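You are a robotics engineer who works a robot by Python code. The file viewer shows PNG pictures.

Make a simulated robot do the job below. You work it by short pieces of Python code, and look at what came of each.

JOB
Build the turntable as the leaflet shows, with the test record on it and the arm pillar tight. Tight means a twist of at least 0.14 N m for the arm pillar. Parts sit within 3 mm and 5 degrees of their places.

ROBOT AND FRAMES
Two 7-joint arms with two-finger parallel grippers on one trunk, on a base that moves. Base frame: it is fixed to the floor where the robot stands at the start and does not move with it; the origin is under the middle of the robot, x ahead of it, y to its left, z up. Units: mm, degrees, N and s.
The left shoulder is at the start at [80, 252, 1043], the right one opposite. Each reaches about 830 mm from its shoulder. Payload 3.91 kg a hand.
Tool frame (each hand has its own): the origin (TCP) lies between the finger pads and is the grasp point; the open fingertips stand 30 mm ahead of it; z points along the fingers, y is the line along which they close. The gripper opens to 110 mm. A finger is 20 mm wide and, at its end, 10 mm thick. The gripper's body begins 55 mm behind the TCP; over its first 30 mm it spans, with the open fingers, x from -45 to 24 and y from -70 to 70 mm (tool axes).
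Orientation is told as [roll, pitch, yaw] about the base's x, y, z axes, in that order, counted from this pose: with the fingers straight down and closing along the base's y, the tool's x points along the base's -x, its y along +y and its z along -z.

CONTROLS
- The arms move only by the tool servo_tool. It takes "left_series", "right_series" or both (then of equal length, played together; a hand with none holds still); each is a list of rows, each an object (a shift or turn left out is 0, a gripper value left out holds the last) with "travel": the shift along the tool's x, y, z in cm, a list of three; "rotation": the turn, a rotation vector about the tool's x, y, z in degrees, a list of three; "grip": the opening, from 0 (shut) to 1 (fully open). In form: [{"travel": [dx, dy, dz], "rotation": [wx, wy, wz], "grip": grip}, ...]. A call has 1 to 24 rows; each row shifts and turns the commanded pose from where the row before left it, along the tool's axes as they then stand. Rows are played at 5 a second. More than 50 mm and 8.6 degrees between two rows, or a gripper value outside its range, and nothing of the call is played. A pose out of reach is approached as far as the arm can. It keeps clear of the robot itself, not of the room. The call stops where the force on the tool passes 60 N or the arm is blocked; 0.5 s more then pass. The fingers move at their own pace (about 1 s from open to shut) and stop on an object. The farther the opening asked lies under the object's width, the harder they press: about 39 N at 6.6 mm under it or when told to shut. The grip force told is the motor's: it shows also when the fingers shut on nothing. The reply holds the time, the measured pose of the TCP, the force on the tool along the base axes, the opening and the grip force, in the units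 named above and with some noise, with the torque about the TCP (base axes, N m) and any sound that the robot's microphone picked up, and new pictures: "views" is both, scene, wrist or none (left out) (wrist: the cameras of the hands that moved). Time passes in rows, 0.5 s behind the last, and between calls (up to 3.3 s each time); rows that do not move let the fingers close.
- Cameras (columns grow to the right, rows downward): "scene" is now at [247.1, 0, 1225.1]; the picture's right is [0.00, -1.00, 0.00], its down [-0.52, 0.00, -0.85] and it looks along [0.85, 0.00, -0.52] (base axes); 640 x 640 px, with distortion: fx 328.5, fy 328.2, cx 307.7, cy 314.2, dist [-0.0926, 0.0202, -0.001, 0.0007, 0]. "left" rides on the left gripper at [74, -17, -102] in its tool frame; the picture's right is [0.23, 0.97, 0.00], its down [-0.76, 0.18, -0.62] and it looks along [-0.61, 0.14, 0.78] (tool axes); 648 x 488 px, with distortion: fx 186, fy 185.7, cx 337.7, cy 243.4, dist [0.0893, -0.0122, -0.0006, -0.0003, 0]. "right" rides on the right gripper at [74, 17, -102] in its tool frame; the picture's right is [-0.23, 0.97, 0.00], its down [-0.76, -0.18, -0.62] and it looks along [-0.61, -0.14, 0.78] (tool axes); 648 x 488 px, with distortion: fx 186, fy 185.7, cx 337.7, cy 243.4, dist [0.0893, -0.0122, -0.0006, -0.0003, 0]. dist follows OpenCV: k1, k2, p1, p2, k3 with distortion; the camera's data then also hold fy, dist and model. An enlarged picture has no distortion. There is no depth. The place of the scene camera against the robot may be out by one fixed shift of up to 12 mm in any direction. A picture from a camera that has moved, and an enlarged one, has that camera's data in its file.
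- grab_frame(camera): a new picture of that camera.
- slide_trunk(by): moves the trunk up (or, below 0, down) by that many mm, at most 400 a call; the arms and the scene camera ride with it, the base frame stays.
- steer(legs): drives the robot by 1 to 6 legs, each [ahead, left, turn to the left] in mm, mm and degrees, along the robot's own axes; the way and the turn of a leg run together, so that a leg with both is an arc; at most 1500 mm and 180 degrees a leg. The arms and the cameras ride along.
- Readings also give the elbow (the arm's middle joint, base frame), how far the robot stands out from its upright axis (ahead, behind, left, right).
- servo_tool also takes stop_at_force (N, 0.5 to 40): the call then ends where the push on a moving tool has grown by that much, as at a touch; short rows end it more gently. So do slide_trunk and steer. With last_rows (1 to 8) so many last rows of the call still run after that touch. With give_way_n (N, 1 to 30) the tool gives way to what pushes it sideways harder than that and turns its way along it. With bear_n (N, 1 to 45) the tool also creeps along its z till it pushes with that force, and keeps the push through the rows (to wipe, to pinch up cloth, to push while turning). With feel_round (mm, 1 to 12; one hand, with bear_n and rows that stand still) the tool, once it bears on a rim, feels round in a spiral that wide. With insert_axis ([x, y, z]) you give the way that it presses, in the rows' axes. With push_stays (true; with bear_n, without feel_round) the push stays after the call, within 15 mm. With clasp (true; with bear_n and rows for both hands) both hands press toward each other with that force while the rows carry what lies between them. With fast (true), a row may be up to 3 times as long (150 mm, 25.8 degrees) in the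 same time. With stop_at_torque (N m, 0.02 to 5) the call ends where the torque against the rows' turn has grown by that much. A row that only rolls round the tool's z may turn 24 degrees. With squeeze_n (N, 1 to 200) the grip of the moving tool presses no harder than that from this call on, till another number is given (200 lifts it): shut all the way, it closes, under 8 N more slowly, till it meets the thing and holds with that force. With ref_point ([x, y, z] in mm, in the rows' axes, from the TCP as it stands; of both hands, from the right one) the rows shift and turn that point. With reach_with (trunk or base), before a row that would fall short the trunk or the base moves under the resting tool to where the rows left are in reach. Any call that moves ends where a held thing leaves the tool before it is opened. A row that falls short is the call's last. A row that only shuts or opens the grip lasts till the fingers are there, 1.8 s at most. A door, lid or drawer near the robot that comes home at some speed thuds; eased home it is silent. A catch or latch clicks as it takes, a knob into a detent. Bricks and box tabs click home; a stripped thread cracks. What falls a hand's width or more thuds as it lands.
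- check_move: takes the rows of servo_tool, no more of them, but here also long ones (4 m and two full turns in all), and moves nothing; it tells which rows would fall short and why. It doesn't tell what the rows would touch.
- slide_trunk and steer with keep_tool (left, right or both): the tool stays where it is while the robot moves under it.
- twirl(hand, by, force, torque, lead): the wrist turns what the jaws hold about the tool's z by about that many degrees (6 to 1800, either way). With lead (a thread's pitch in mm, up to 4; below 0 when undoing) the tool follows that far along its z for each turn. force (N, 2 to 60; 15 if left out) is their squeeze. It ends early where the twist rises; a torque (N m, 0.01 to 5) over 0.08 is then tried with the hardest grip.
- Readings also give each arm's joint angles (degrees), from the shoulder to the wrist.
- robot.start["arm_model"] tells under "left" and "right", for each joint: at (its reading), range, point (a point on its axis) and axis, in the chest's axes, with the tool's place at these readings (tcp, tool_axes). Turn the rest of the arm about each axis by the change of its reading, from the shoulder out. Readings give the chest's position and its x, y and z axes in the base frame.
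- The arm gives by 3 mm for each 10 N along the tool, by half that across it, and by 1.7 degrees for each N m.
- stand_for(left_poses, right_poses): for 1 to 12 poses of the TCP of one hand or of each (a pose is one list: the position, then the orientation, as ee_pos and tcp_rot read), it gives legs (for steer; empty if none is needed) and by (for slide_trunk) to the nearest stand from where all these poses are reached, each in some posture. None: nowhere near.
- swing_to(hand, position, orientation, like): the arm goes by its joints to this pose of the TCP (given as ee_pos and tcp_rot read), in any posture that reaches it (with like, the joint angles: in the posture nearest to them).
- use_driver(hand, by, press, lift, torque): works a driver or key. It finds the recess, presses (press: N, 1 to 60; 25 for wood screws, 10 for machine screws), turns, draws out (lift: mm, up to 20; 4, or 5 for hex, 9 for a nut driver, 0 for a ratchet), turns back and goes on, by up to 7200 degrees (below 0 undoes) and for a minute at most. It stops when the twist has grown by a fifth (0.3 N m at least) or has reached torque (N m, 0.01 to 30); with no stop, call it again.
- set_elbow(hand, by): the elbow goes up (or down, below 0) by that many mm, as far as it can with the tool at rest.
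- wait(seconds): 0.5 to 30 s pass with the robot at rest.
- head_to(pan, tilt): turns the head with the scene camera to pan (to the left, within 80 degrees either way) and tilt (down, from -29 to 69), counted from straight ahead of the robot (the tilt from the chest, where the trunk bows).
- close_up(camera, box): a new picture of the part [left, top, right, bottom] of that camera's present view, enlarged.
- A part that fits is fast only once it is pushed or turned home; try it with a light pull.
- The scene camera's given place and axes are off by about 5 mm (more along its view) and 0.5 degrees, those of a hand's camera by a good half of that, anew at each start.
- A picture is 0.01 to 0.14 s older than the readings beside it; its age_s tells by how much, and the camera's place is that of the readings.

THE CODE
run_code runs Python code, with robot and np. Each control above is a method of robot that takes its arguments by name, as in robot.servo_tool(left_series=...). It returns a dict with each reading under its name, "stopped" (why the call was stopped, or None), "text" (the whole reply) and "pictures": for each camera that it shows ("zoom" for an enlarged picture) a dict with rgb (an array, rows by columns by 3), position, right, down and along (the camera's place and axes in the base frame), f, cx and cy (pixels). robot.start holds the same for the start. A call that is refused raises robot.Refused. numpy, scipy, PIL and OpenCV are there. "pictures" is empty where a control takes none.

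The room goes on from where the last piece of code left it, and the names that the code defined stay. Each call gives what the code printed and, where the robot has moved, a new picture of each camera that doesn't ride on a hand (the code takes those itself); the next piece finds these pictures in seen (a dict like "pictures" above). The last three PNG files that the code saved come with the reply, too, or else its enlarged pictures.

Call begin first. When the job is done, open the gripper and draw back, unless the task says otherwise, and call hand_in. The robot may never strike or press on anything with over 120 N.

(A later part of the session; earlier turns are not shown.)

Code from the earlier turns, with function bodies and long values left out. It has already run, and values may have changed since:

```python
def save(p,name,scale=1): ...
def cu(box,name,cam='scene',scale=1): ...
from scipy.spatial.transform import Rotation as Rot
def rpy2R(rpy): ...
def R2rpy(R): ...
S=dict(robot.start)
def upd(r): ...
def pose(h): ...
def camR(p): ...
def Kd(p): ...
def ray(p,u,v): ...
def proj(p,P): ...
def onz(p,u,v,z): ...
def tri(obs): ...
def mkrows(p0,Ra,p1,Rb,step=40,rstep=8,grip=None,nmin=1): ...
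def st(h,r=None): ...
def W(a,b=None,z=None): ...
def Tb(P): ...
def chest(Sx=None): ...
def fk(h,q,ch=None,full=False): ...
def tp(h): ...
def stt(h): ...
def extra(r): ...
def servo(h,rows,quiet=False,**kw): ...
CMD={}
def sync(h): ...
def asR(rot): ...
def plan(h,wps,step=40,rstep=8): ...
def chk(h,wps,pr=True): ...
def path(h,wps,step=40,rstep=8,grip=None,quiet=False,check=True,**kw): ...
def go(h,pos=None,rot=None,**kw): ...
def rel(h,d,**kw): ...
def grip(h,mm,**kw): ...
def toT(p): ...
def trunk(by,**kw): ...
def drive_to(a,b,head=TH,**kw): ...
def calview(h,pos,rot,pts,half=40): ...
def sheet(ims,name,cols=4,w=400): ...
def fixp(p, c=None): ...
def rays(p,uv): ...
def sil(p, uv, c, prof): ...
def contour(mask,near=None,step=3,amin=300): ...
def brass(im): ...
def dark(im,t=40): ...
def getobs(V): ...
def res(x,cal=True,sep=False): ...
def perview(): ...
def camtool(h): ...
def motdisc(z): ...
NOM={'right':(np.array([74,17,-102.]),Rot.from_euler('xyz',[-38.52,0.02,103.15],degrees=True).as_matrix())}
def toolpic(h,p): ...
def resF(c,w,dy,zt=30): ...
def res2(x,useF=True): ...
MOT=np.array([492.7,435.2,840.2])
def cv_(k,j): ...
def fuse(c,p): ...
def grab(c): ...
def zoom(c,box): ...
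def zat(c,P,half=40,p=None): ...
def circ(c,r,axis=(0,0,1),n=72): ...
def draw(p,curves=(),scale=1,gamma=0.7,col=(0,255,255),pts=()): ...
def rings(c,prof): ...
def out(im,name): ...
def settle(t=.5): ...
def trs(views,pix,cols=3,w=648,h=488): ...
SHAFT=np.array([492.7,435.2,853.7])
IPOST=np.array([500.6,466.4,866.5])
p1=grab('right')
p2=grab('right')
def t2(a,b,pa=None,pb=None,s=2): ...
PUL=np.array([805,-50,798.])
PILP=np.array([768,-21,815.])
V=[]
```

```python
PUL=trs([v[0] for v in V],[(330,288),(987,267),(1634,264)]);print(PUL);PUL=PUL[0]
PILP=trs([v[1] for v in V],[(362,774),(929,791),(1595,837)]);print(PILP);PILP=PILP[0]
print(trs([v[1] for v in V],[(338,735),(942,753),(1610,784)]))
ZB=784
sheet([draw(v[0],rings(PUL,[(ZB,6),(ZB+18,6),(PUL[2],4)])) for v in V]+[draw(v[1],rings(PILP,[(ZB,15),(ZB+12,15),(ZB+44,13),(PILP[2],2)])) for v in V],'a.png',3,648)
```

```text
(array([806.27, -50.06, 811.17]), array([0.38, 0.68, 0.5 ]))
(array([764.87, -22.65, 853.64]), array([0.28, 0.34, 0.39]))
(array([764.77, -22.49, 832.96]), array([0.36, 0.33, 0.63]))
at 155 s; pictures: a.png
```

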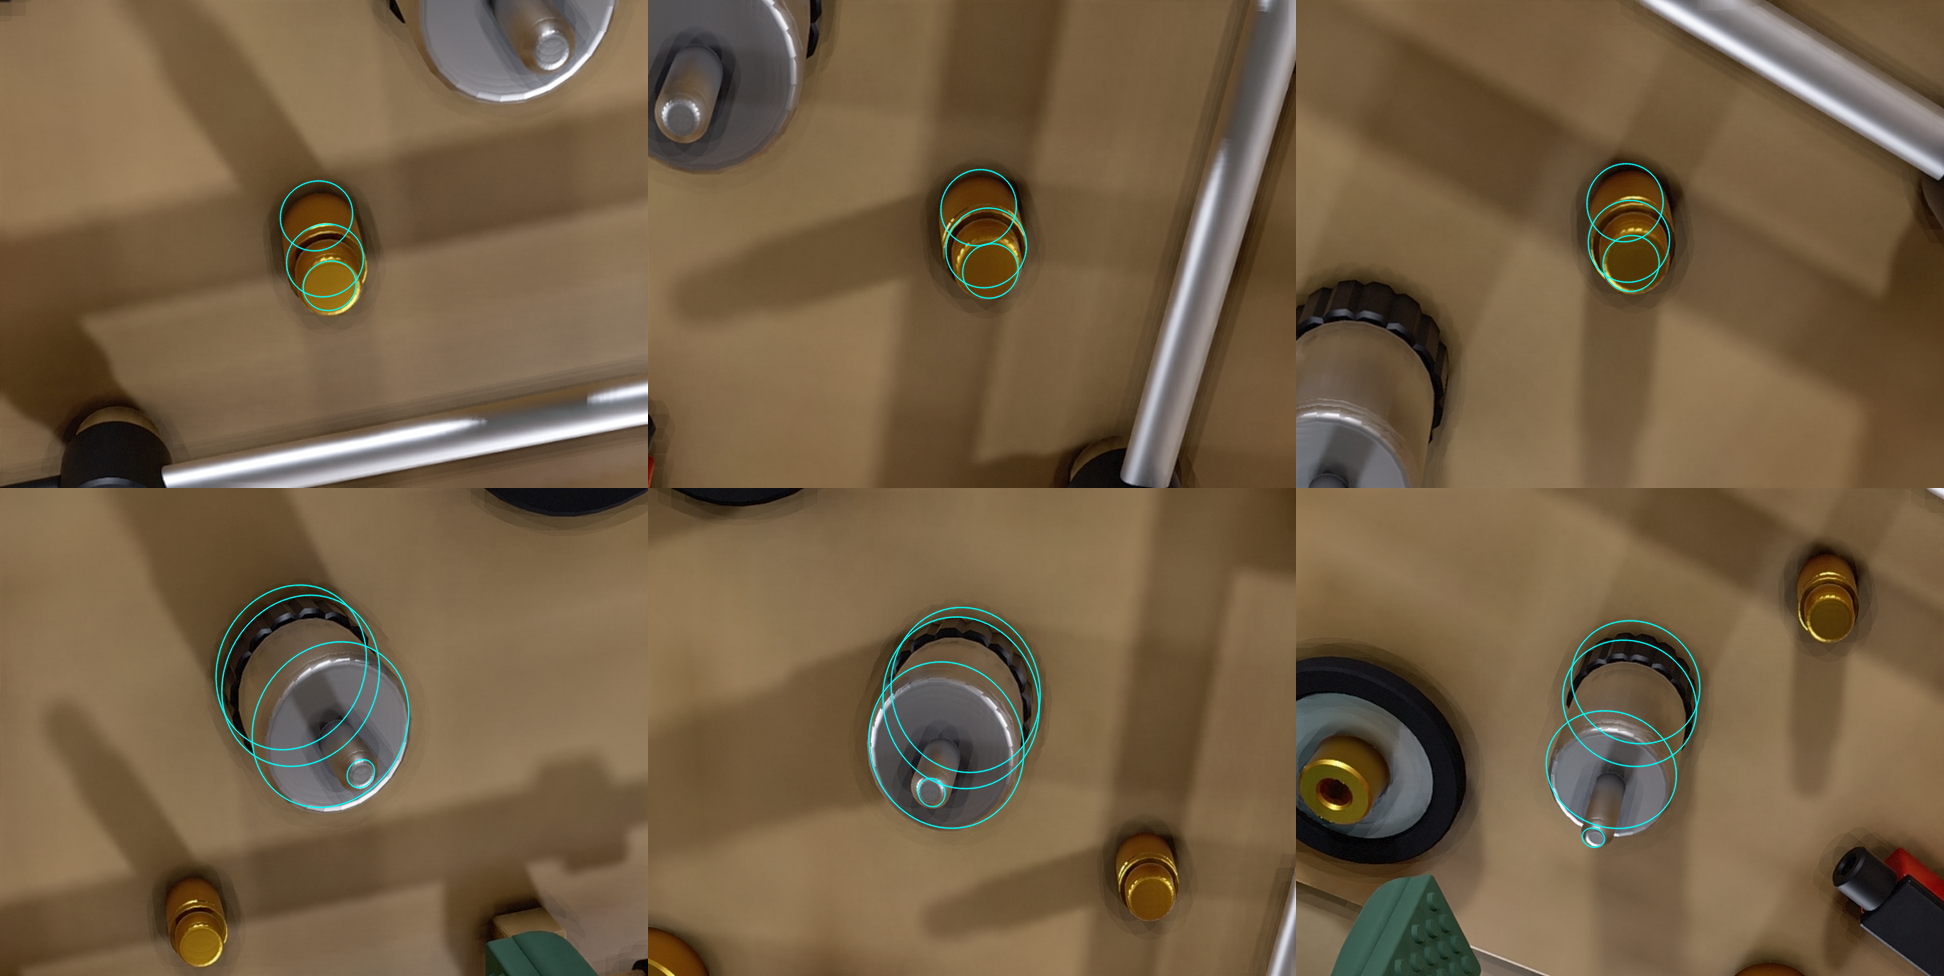

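```python
ZB=787
def est(h):
    p=grab(h)['raw']; R=camR(p)@NOM[h][1].T
    return p['position']-R@NOM[h][0],R
def trim(h,tol=1.0):
    # move so that the measured pose equals CMD, keeping CMD as bookkeeping
    P,R=est(h); c,Rc=CMD[h]
    if np.linalg.norm(P-c)>tol or np.degrees(Rot.from_matrix(R.T@Rc).magnitude())>0.35:
        CMD[h]=(P,R); go(h,c,Rc,quiet=True,check=False); settle()
        P,R=est(h)
    print('trim err',P-c,R2rpy(R))
def gof(h,pos,rot=None,**kw):
    r=go(h,pos,rot,quiet=True,**kw); settle(); trim(h); return r
def fingers(h,o=None,w=10):
    P,R=est(h); o=S[h+'_opening'] if o is None else o
    return [np.array([P+R@[sx*w,sg*o/2,z] for sx,z in[(1,0),(1,30),(-1,30),(-1,0)]]) for sg in(1,-1)]
gof('right',[PUL[0],PUL[1],850],[0,0,0],grip=30/110)
z=zat('right',[PUL[0],PUL[1],810],45)
out(draw(z,rings(PUL,[(ZB,6),(ZB+17,6),(PUL[2],4.2)])+fingers('right'),1.5),'a.png')
```

```text
trim err [-1.22 -0.59 -0.26] [-0.06 -0.35  0.31]
at 157 s; pictures: scene, a.png
```

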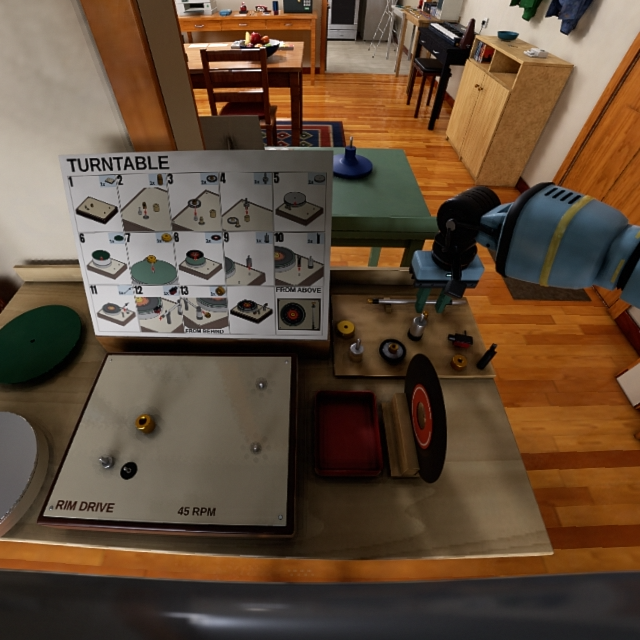

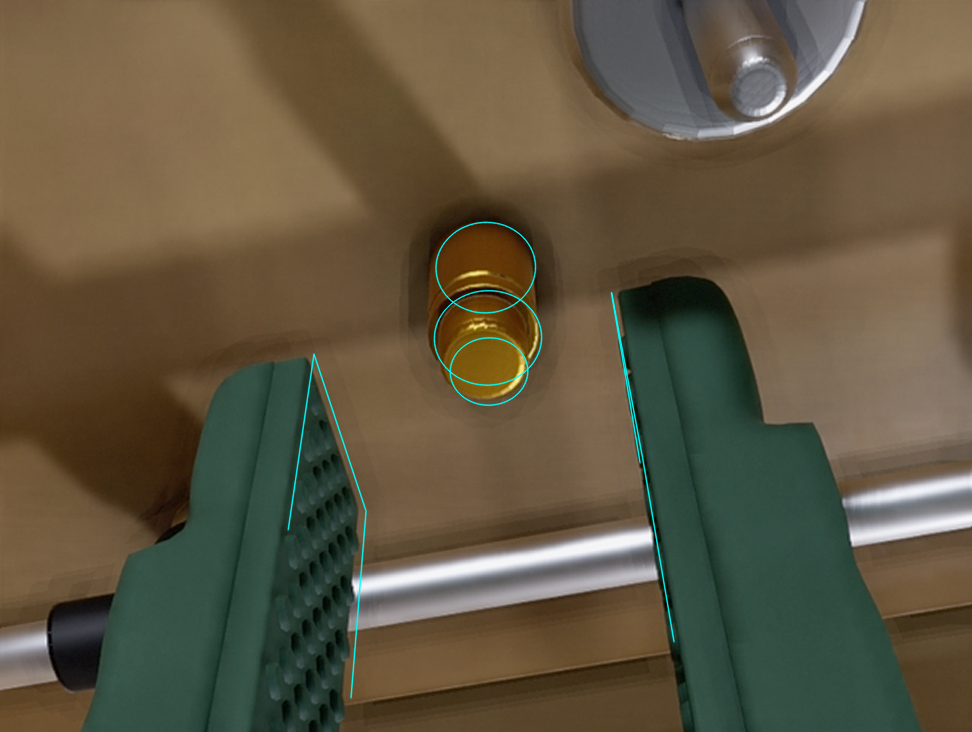

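```python
rel('right',[0.5,0,-28.5],step=10,stop_at_force=5);settle()
P,R=est('right');print(P,R2rpy(R))
z=zat('right',[PUL[0],PUL[1],800],35)
a=draw(z,rings(PUL,[(ZB,6),(ZB+17,6),(PUL[2],4.2)]))
grip('right',0,squeeze_n=25); servo('right',[{}]*3)
z=zat('right',[PUL[0],PUL[1],800],35)
b=draw(z,rings(PUL,[(ZB,6),(ZB+17,6),(PUL[2],4.2)]))
sheet([a,b],'a.png',2,648)
```

```text
right: T [805.36 -51.2  822.1 ] rpy [ 0.  -0.3  0.2] F [ 0.35  0.54 -0.6 ] Tq [-0.02  0.   -0.02] open 30.4 gf 0.1 
[806.22 -50.74 821.31] [-0.06 -0.38  0.31]
right: T [805.3  -51.01 822.  ] rpy [ 0.  -0.3  0.2] F [-0.32 -0.    0.1 ] Tq [-0.03  0.01  0.03] open 11.5 gf 24.0 
right: T [805.3  -51.01 822.  ] rpy [ 0.  -0.3  0.2] F [-0.85  0.03  0.2 ] Tq [-0.02  0.02 -0.02] open 11.4 gf 23.9
at 161 s; pictures: scene, a.png
```

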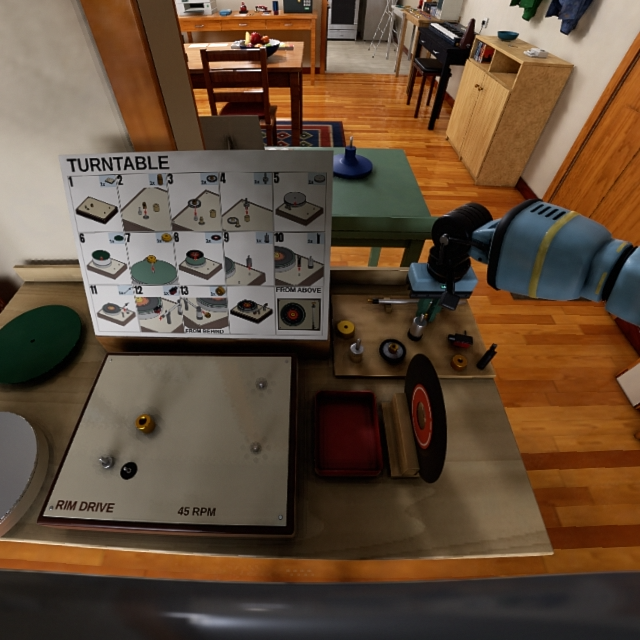

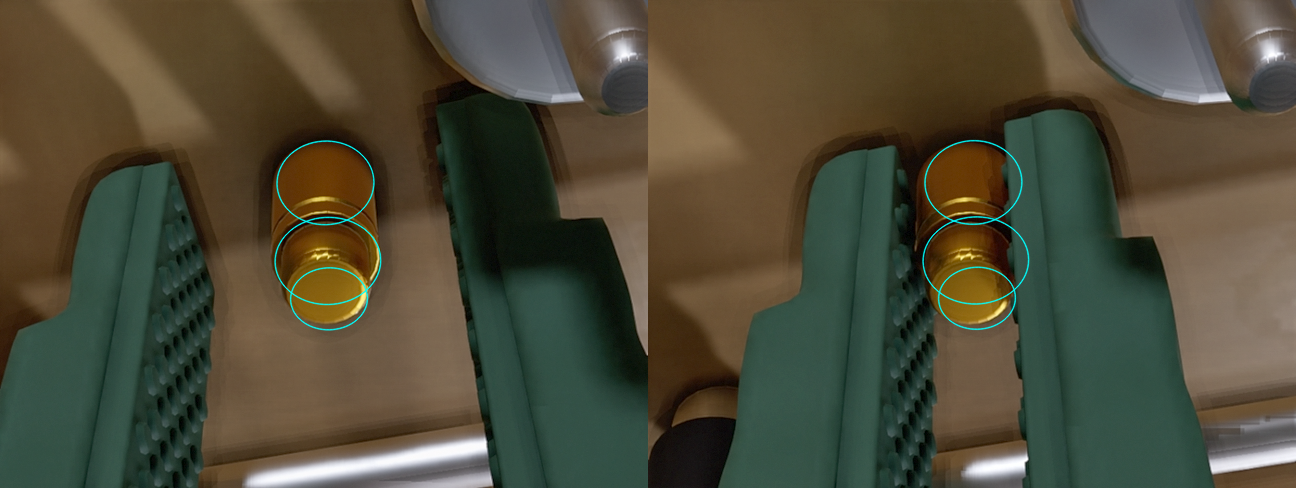

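```python
rel('right',[0,0,60],step=20)
path('right',[([760,-50,1050],[0,0,0]),([580,40,1050],[0,0,0])])
drive_to(150,400)
for yaw in (0,45,75): chk('right',[([500,400,950],[0,0,yaw]),([492.7,435.2,875],None)])
go('right',[500,420,950],[0,0,30]);settle();print(S['right_joint angles'])
z=zat('right',MOT,50)
out(draw(z,rings(MOT,[(840.2,12),(853.7,1.2)])+rings(IPOST,[(866.5,2)]),1.5),'a.png')
```

```text
right: T [805.52 -51.04 881.6 ] rpy [0.  0.  0.5] F [ 0.06 -0.51 -0.3 ] Tq [ 0.01 -0.02 -0.02] open 11.5 gf 21.0 
right: T [ 577.04   37.12 1049.9 ] rpy [ 0.  -0.1  0.5] F [-0.38 -1.39  0.2 ] Tq [0.01 0.01 0.02] open 11.5 gf 20.8 
robot at [143.43 397.66   0.  ] -18.3 None stands out [430.0, 282.0, 603.0, 516.0]
every row is in reach
every row is in reach
every row is in reach
right: T [499.67 418.05 950.8 ] rpy [-0.1 -0.3 30.1] F [-0.82 -0.7   0.1 ] Tq [-0.01 -0.01  0.  ] open 11.5 gf 20.6 
[120.8, 10.7, -98.1, 114.3, -87.9, 81.3, -106.6]
at 171 s; pictures: scene, a.png
```

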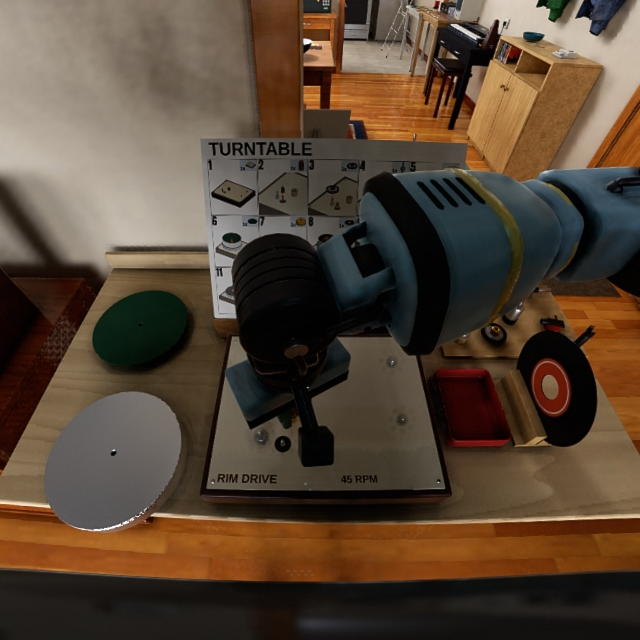

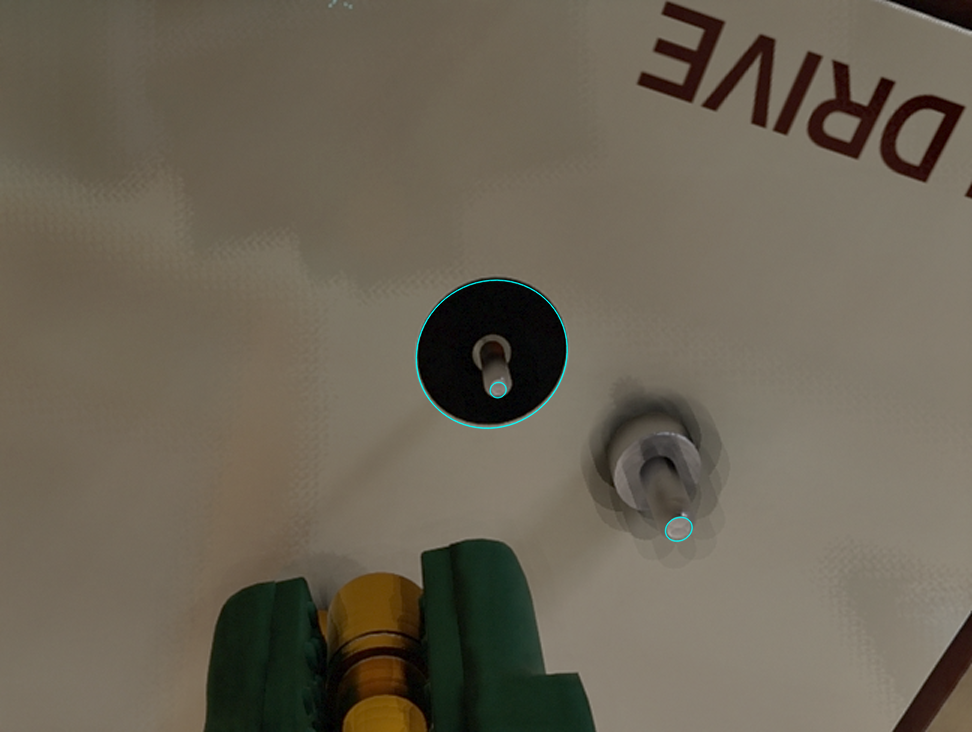

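```python
gof('right',[492.7,435.2,901],[0,0,65])
def tring(h,c,prof,PR=None):
    P,R=PR or est(h)
    return [circ(P+R@[c[0],c[1],z],r,R[:,2]) for z,r in prof]
def pic2tool(h,z):
    p=z['raw']; R=camR(p)@NOM[h][1].T; return p['position']-R@NOM[h][0],R
z=zat('right',[492.7,435.2,860],33); PR=pic2tool('right',z)
print('shaft in tool',PR[1].T@(SHAFT-PR[0]))
out(draw(z,rings(MOT,[(840.2,11.9),(853.7,1.2)])+tring('right',[0,0],[(34.6,6),(34.6-24,4.3)],PR),2),'a.png')
```

```text
trim err [-0.83  0.   -0.32] [-0.12 -0.1  64.94]
shaft in tool [-0.27 -0.66 46.98]
at 173 s; pictures: scene, a.png
```

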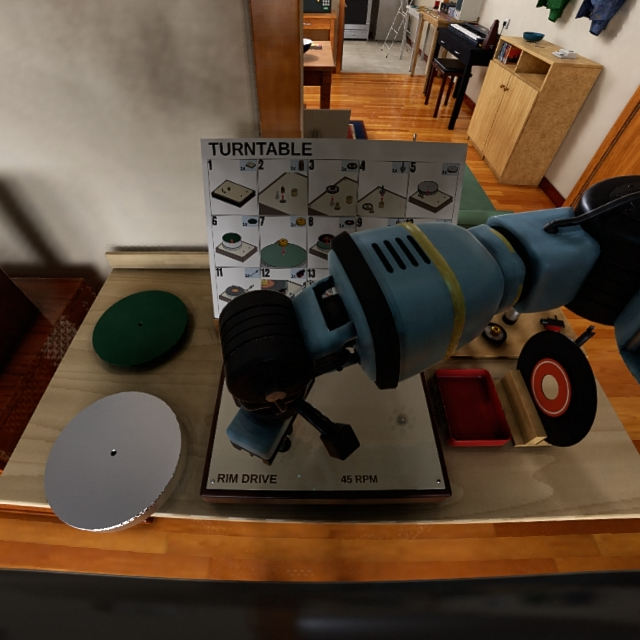

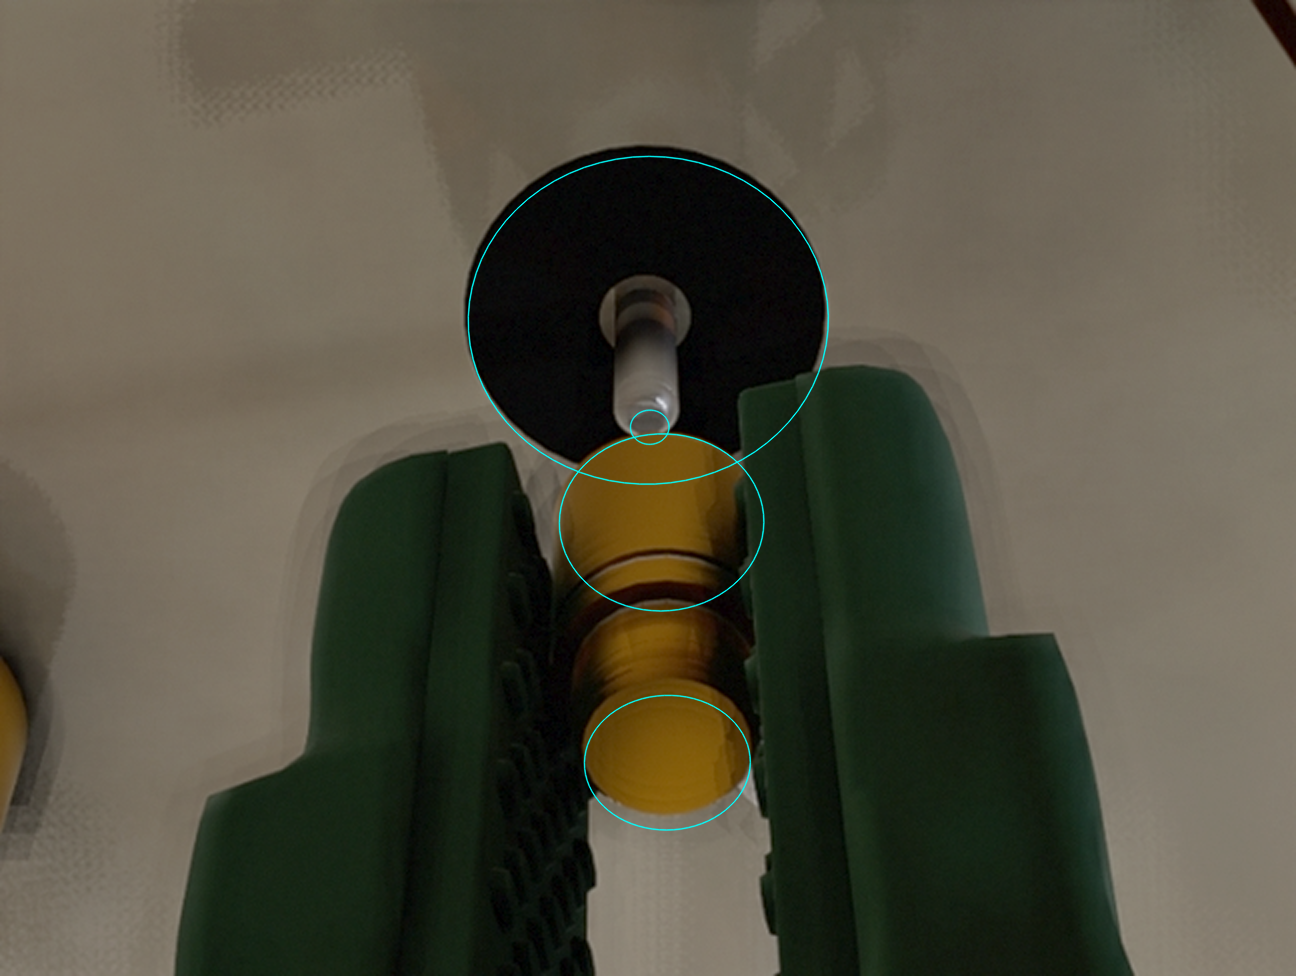

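```python
def relt(h,d,**kw): return rel(h,CMD[h][1]@np.array(d,float),**kw)
relt('right',[0,-0.8,8],step=4,stop_at_force=4,check=False)
z1=zat('right',[492.7,435.2,855],33); PR1=pic2tool('right',z1)
r=rel('right',[0,0,-19],step=1.5,stop_at_force=4,check=False)
settle();stt('right')
z=zat('right',[492.7,435.2,850],33); PR=pic2tool('right',z);print(PR[0])
sheet([draw(z1,rings(MOT,[(840.2,11.9)])+tring('right',[0,0],[(34.6,6)],PR1)),draw(z,rings(MOT,[(840.2,11.9)])+tring('right',[0,0],[(34.6,6)],PR))],'a.png',2,648)
```

```text
right: T [490.89 435.15 892.1 ] rpy [-0.2 -0.1 64.9] F [ 0.13 -0.38 -0.1 ] Tq [ 0.04 -0.02  0.  ] open 11.5 gf 20.3 
   >> heard: snap
   >> stopped in row 13 (right hand): the force on the tool changed by as much as was asked; the commanded pose now lies on the row's line, as far along as the tool got
right: T [491.71 435.85 875.8 ] rpy [-0.2 -0.1 64.9] F [-0.76 -0.89  3.  ] Tq [-0.02  0.06  0.  ] open 11.5 gf 20.9 STOP:stopped in row 13 (right hand): the force on the tool changed by as much as was asked; the commanded pose now lies on the row's line, as far along as the tool got
right: T [491.71 435.85 875.8 ] rpy [-0.2 -0.1 64.9] F [ 0.6  -0.54  4.2 ] Tq [-0.04 -0.   -0.03] open 11.5 gf 20.5 
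[492.25 435.55 875.78]
at 178 s; pictures: scene, a.png
```

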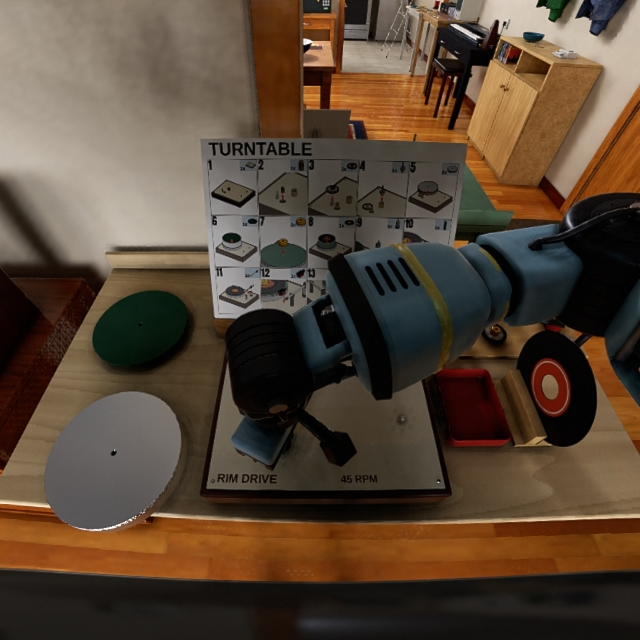

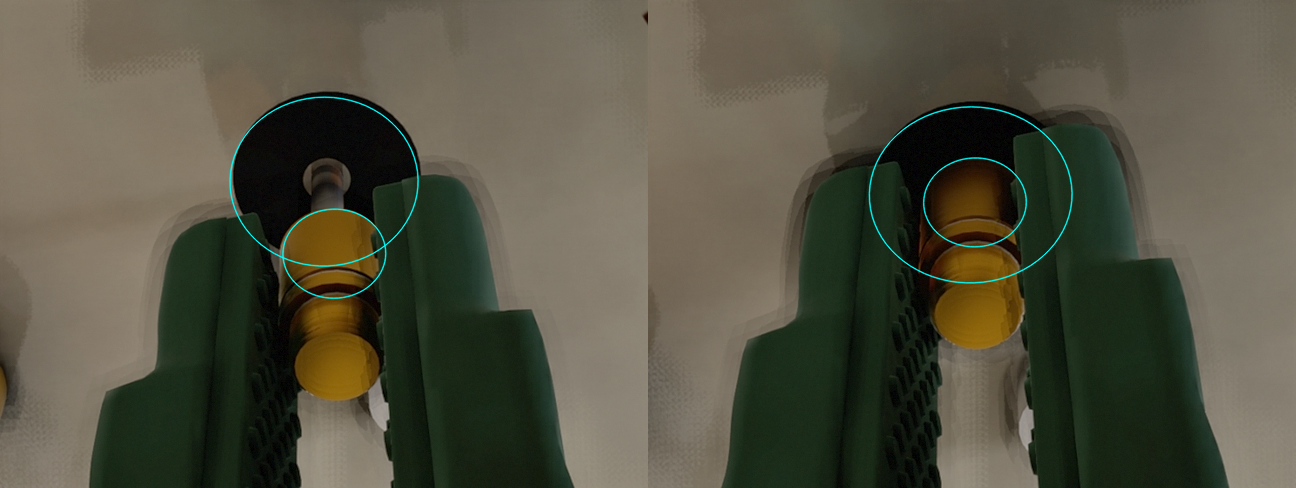

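```python
r=rel('right',[0,0,-3],step=0.5,stop_at_force=6,check=False);settle();print(est('right')[0])
rel('right',[0,0,2],check=False)
grip('right',24); 
rel('right',[0,0,50],step=15);settle()
z=zat('right',[492.7,435.2,850],33)
out(draw(z,rings(MOT,[(840.2,11.9),(842,6),(865,4.3)]),1.5),'a.png')
```

```text
>> stopped in row 6 (right hand): the force on the tool changed by as much as was asked; the commanded pose now lies on the row's line, as far along as the tool got
right: T [491.71 435.85 875.8 ] rpy [-0.2 -0.2 64.9] F [ 1.04 -0.6  -0.1 ] Tq [ 0.03  0.03 -0.01] open 11.5 gf 20.8 STOP:stopped in row 6 (right hand): the force on the tool changed by as much as was asked; the commanded pose now lies on the row's line, as far along as the tool got
[492.62 435.72 875.88]
right: T [491.75 435.75 875.8 ] rpy [ 0.1 -0.2 64.9] F [ 0.91  3.57 -5.1 ] Tq [ 0.1  -0.03  0.  ] open 11.5 gf 20.9 
right: T [491.75 435.75 875.8 ] rpy [-0.  -0.1 64.9] F [-0.79 -0.16  0.1 ] Tq [ 0.03  0.   -0.02] open 23.6 gf 0.0 
right: T [492.19 436.   927.9 ] rpy [ 0.  -0.2 64.9] F [-0.03  0.41 -0.6 ] Tq [-0.02  0.03  0.01] open 23.6 gf 0.0
at 184 s; pictures: scene, a.png
```

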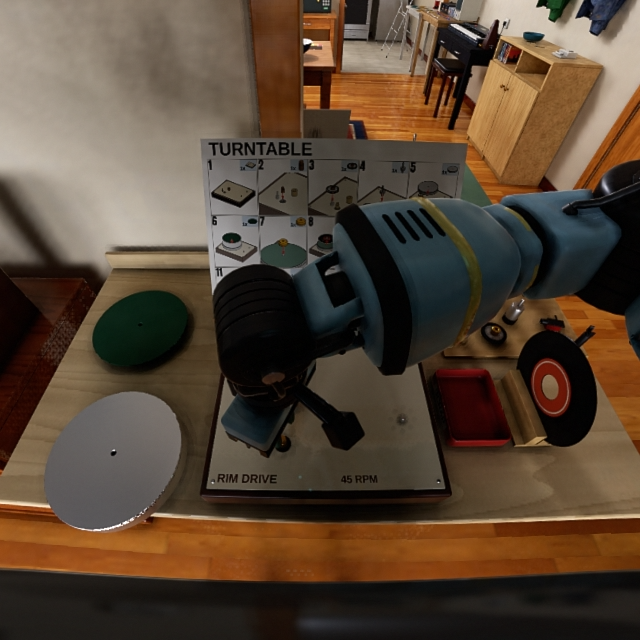

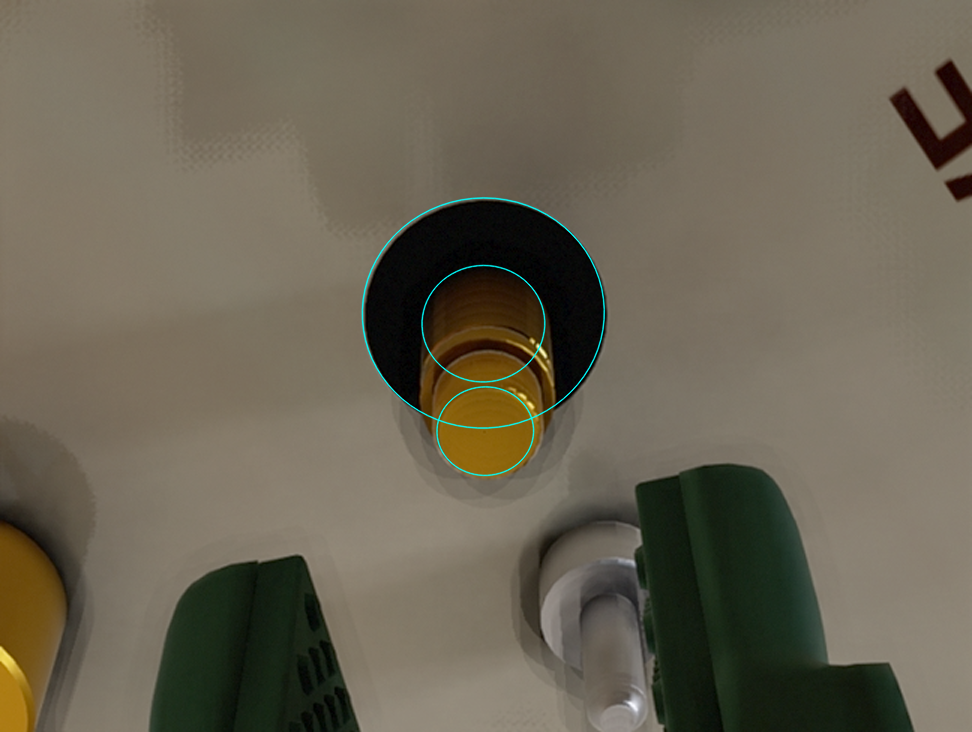

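```python
def to_parts(b=190,a=190):
    P,R=CMD['right']
    go('right',[max(P[0],520),min(P[1],400),1050],[0,0,-30],quiet=True)
    drive_to(a,b)
def to_plinth(b=400,a=150):
    drive_to(a,b)
to_parts()
path('right',[([720,0,1050],[0,0,-110]),([730,20,930],[0,0,-110])],grip=60/110)
IDL=np.array([722,29,806.]);SPN=np.array([710,95,830.])
V=[]
for pos,rot in [([735,20,905],[0,0,-115]),([725,20,905],[0,0,-179]),([725,10,905],[0,0,130])]:
    go('right',pos,rot);settle(); p=grab('right'); V.append([zat('right',IDL,45,p),zat('right',SPN,45,p)])
print(S['right_joint angles'])
go('right',[722,29,900],[0,0,-179])
sheet([draw(v[0]) for v in V]+[draw(v[1]) for v in V],'a.png',3,648)
```

```text
robot at [196.19 193.34   0.  ] -18.5 None stands out [450.0, 285.0, 603.0, 363.0]
right: T [731.41  20.75 928.3 ] rpy [  -0.1    0.  -110. ] F [ 0.19  0.06 -0.1 ] Tq [ 0.01 -0.01  0.  ] open 59.5 gf 0.1 
right: T [735.97  20.69 903.1 ] rpy [  -0.1    0.  -115.2] F [0.25 0.51 0.  ] Tq [ 0.01 -0.01  0.  ] open 59.5 gf 0.1 
right: T [725.28  19.86 904.4 ] rpy [   0.     0.  -179.3] F [-0.1   1.23 -0.5 ] Tq [-0.01  0.01 -0.01] open 59.5 gf 0.0 
right: T [724.12  11.67 904.6 ] rpy [  0.    0.  129.8] F [-0.32 -0.32 -0.2 ] Tq [0.   0.   0.06] open 59.5 gf 0.2 
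[124.0, 34.6, -112.3, 94.9, -84.0, 72.2, 108.3]
right: T [720.81  28.8  899.6 ] rpy [   0.2   -0.1 -179.1] F [-1.08  0.69 -0.3 ] Tq [-0.02 -0.01  0.01] open 59.5 gf 0.0
at 201 s; pictures: scene, a.png
```

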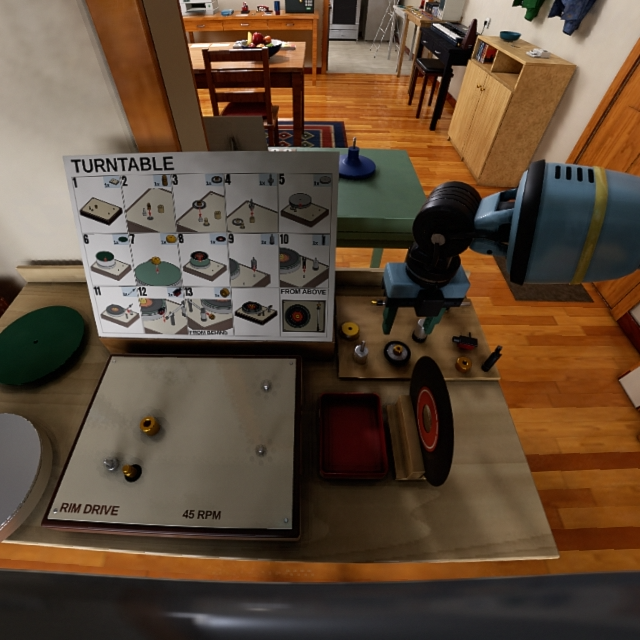

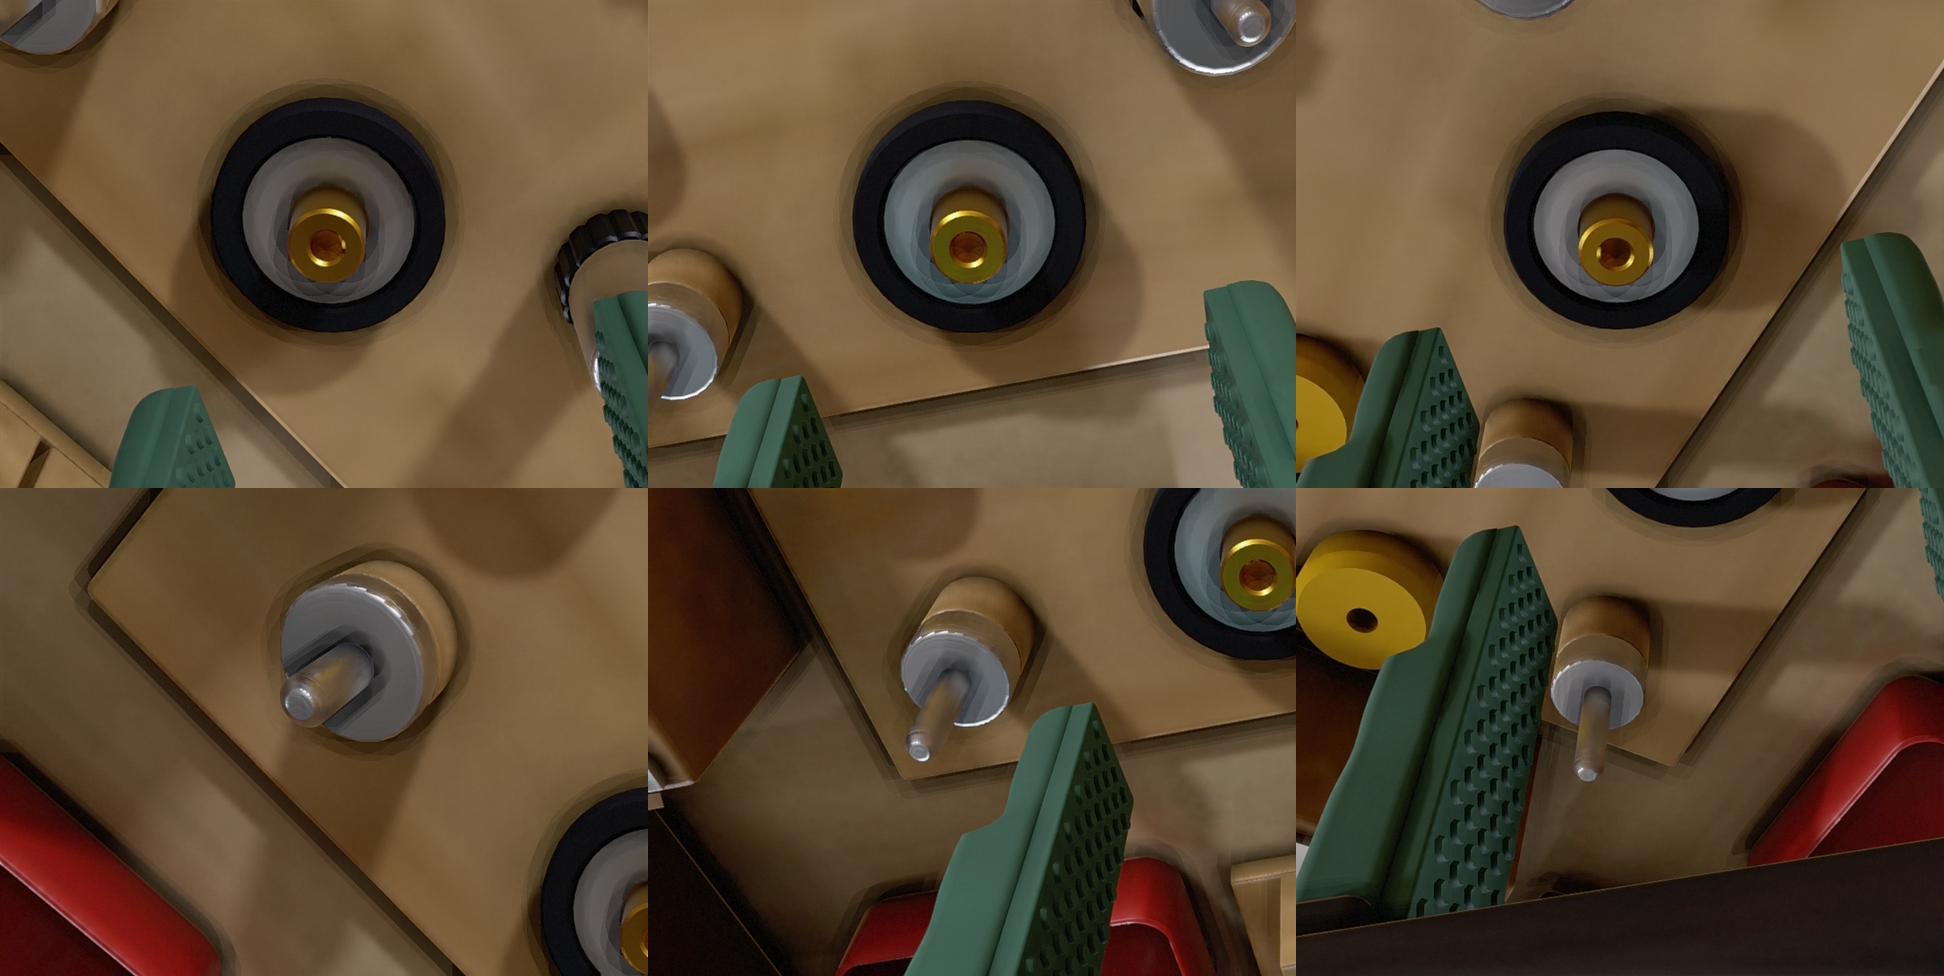

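```python
IDL=trs([v[0] for v in V],[(326.5,247),(968.5,248),(1615,255)]);print(IDL);IDL=IDL[0]
print('disc',trs([v[0] for v in V],[(329,220),(969.5,222),(1616.5,226)]))
SPN=trs([v[1] for v in V],[(299,702),(919,752),(1587,773)]);print(SPN);SPN=SPN[0]
print('flange',trs([v[1] for v in V],[(352,664),(955,679),(1597,694)]))
ADP=trs([V[2][1],p1],[(1361,620),(395,181)]);print(ADP)
sheet([draw(v[0],rings(IDL,[(787,25),(794,25),(793,18.5),(IDL[2],7)])) for v in V]+[draw(v[1],rings(SPN,[(787,12),(807,12),(817,12),(SPN[2],2)])) for v in V],'a.png',3,648)
```

```text
(array([723.38,  29.02, 813.2 ]), array([0.31, 0.21, 0.12]))
disc (array([723.2 ,  29.11, 799.18]), array([0.38, 0.35, 0.13]))
(array([715.56,  98.12, 844.06]), array([0.53, 0.61, 0.21]))
flange (array([715.69,  98.07, 816.28]), array([0.21, 0.4 , 0.23]))
(array([774.  , 113.35, 801.1 ]), array([1.77, 1.77]))
at 201 s; pictures: a.png
```

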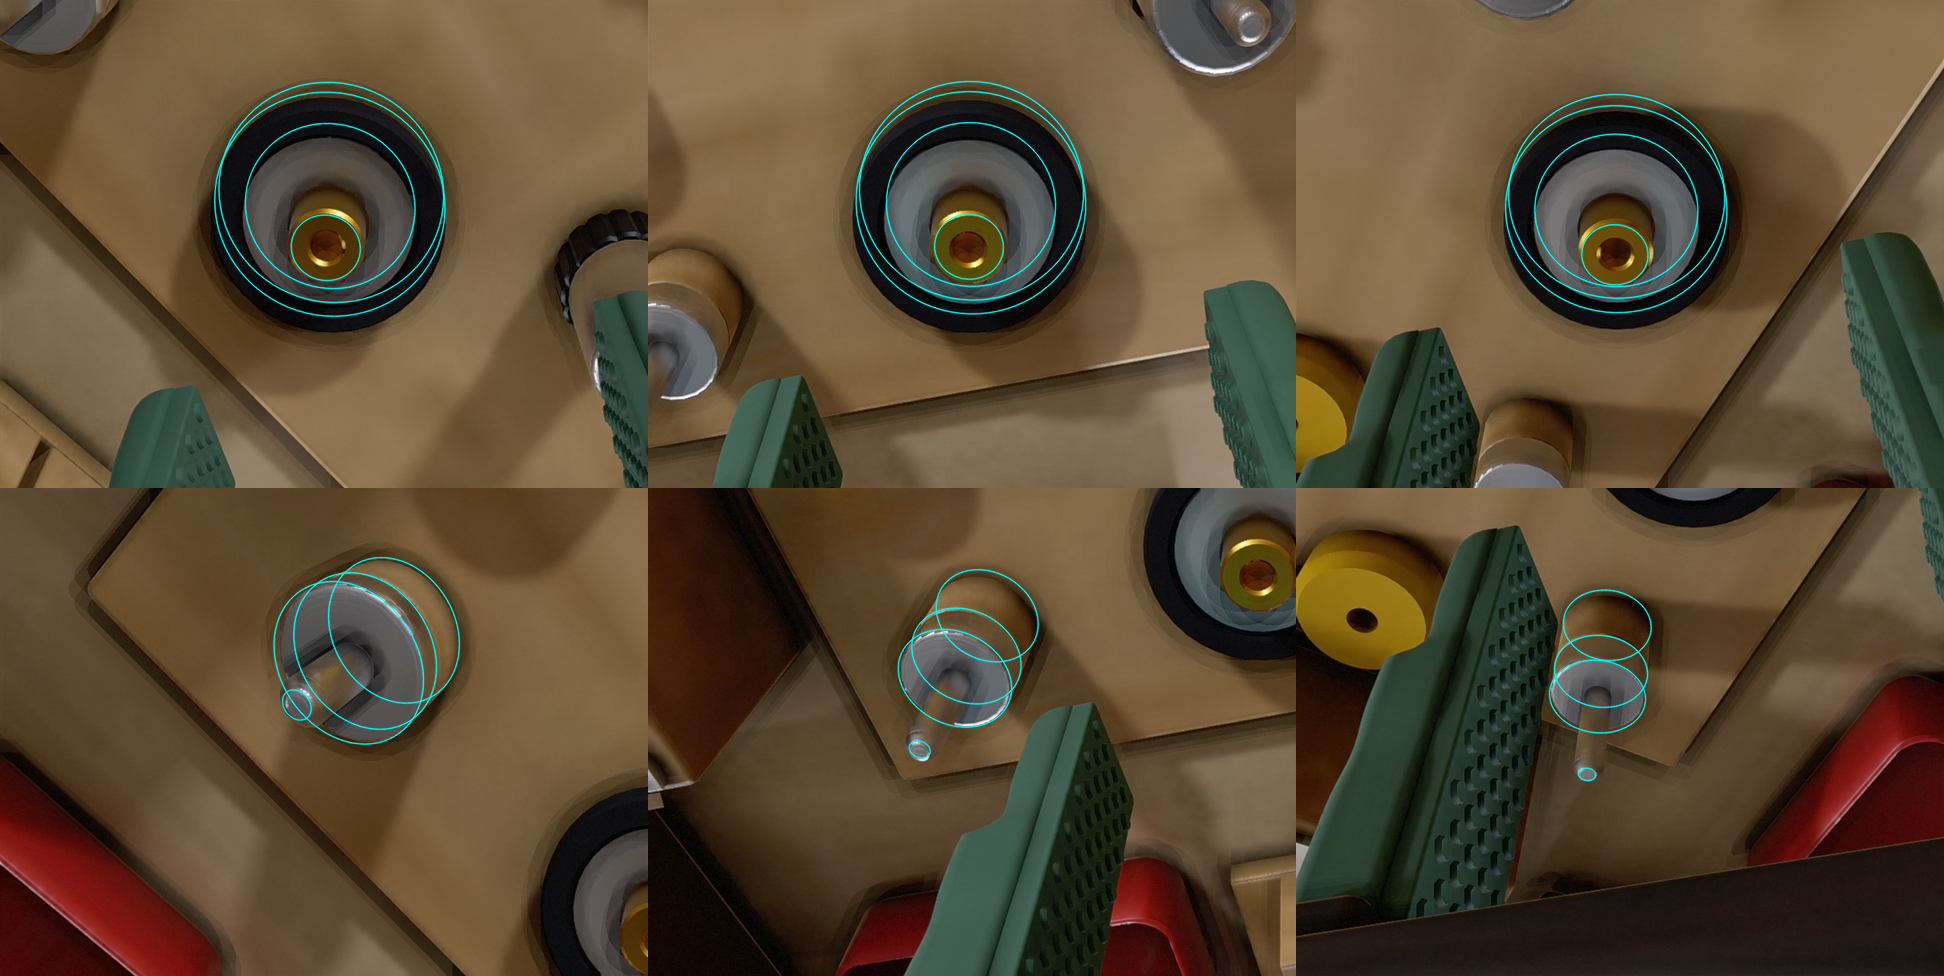

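```python
gof('right',[IDL[0],IDL[1],855],[0,0,-179],grip=30/110)
rel('right',[0,0,-22.3],step=8,stop_at_force=5,check=False);settle()
IPROF=[(794,25),(800.5,25),(799.2,18.3),(IDL[2],7.2)]
z=zat('right',[IDL[0],IDL[1],805],45);PR=pic2tool('right',z);print(PR[0],R2rpy(PR[1]))
a=draw(z,rings(IDL,IPROF))
out(a,'a.png')
```

```text
trim err [-0.46  0.38  0.34] [   0.1    -0.16 -178.94]
right: T [722.2   30.32 832.7 ] rpy [   0.1   -0.2 -178.9] F [ 0.1 -0.6  0.6] Tq [0.01 0.01 0.02] open 29.7 gf 0.0 
[722.34  30.22 833.13] [   0.12   -0.15 -178.98]
at 204 s; pictures: scene, a.png
```

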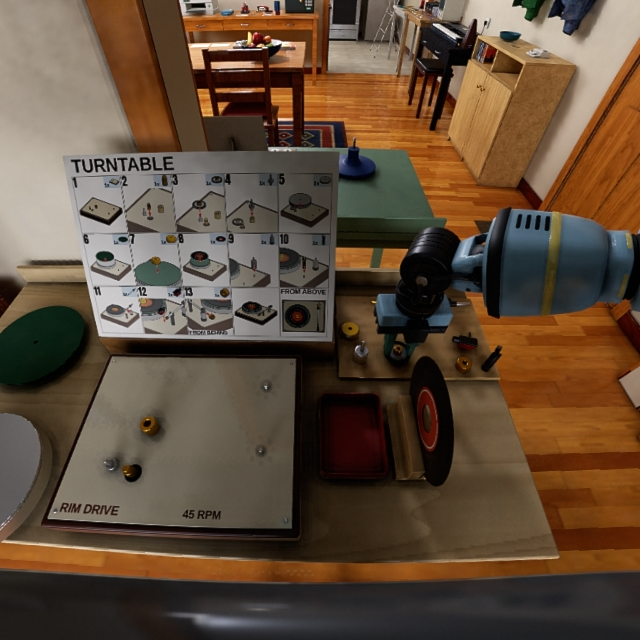

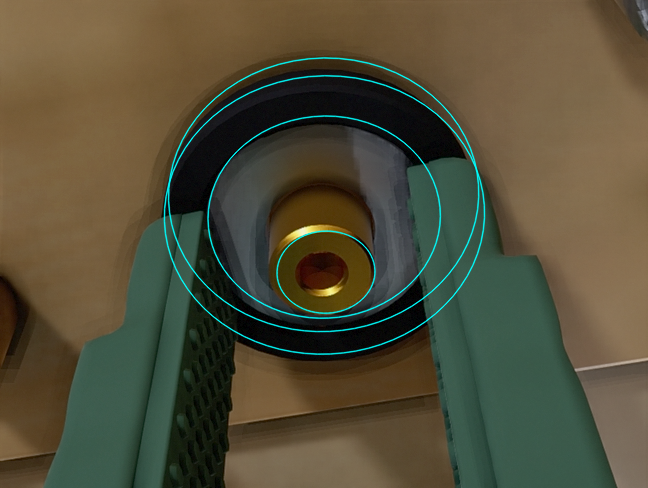

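```python
rel('right',[0.7,-0.8,0.3],check=False)
grip('right',0,squeeze_n=30); servo('right',[{}]*2)
z=zat('right',[IDL[0],IDL[1],805],45);PR=pic2tool('right',z);print(PR[0],R2rpy(PR[1])); IDLt=PR[1].T@(IDL-PR[0]);print(IDLt)
IPROF=[(797,25),(803,25),(IDL[2],7.2)]
a=draw(z,rings(IDL,IPROF))
rel('right',[0,0,25],step=5,stop_at_force=8,check=False);settle()
P,R=est('right');z=zat('right',P+R@[0,0,28],45);PR=pic2tool('right',z)
b=draw(z,tring('right',IDLt,[(IDLt[2]+IDL[2]-zz,r) for zz,r in IPROF],PR))
sheet([a,b],'a.png',2,648)
zs=zat('scene',[723,29,810],20);out(draw(zs),'b.png')
```

```text
right: T [724.13  28.33 832.2 ] rpy [   0.1   -0.2 -178.9] F [-0.44 -0.25 -0.3 ] Tq [0.04 0.   0.04] open 29.7 gf 0.0 
right: T [724.13  28.33 832.2 ] rpy [   0.1   -0.2 -178.9] F [ 0.09  0.03 -0.8 ] Tq [ 0.03 -0.03  0.  ] open 15.2 gf 27.6 
right: T [724.13  28.33 832.2 ] rpy [   0.1   -0.2 -178.9] F [-0.51  0.25 -0.4 ] Tq [0.01 0.03 0.01] open 15.2 gf 27.8 
[723.95  28.6  832.42] [   0.13   -0.14 -178.99]
[-0.51 -0.48 19.22]
right: T [724.35  29.57 857.8 ] rpy [   0.1   -0.2 -178.9] F [-0.06  0.19 -0.5 ] Tq [0.03 0.01 0.02] open 15.2 gf 27.8
at 208 s; pictures: scene, a.png, b.png
```

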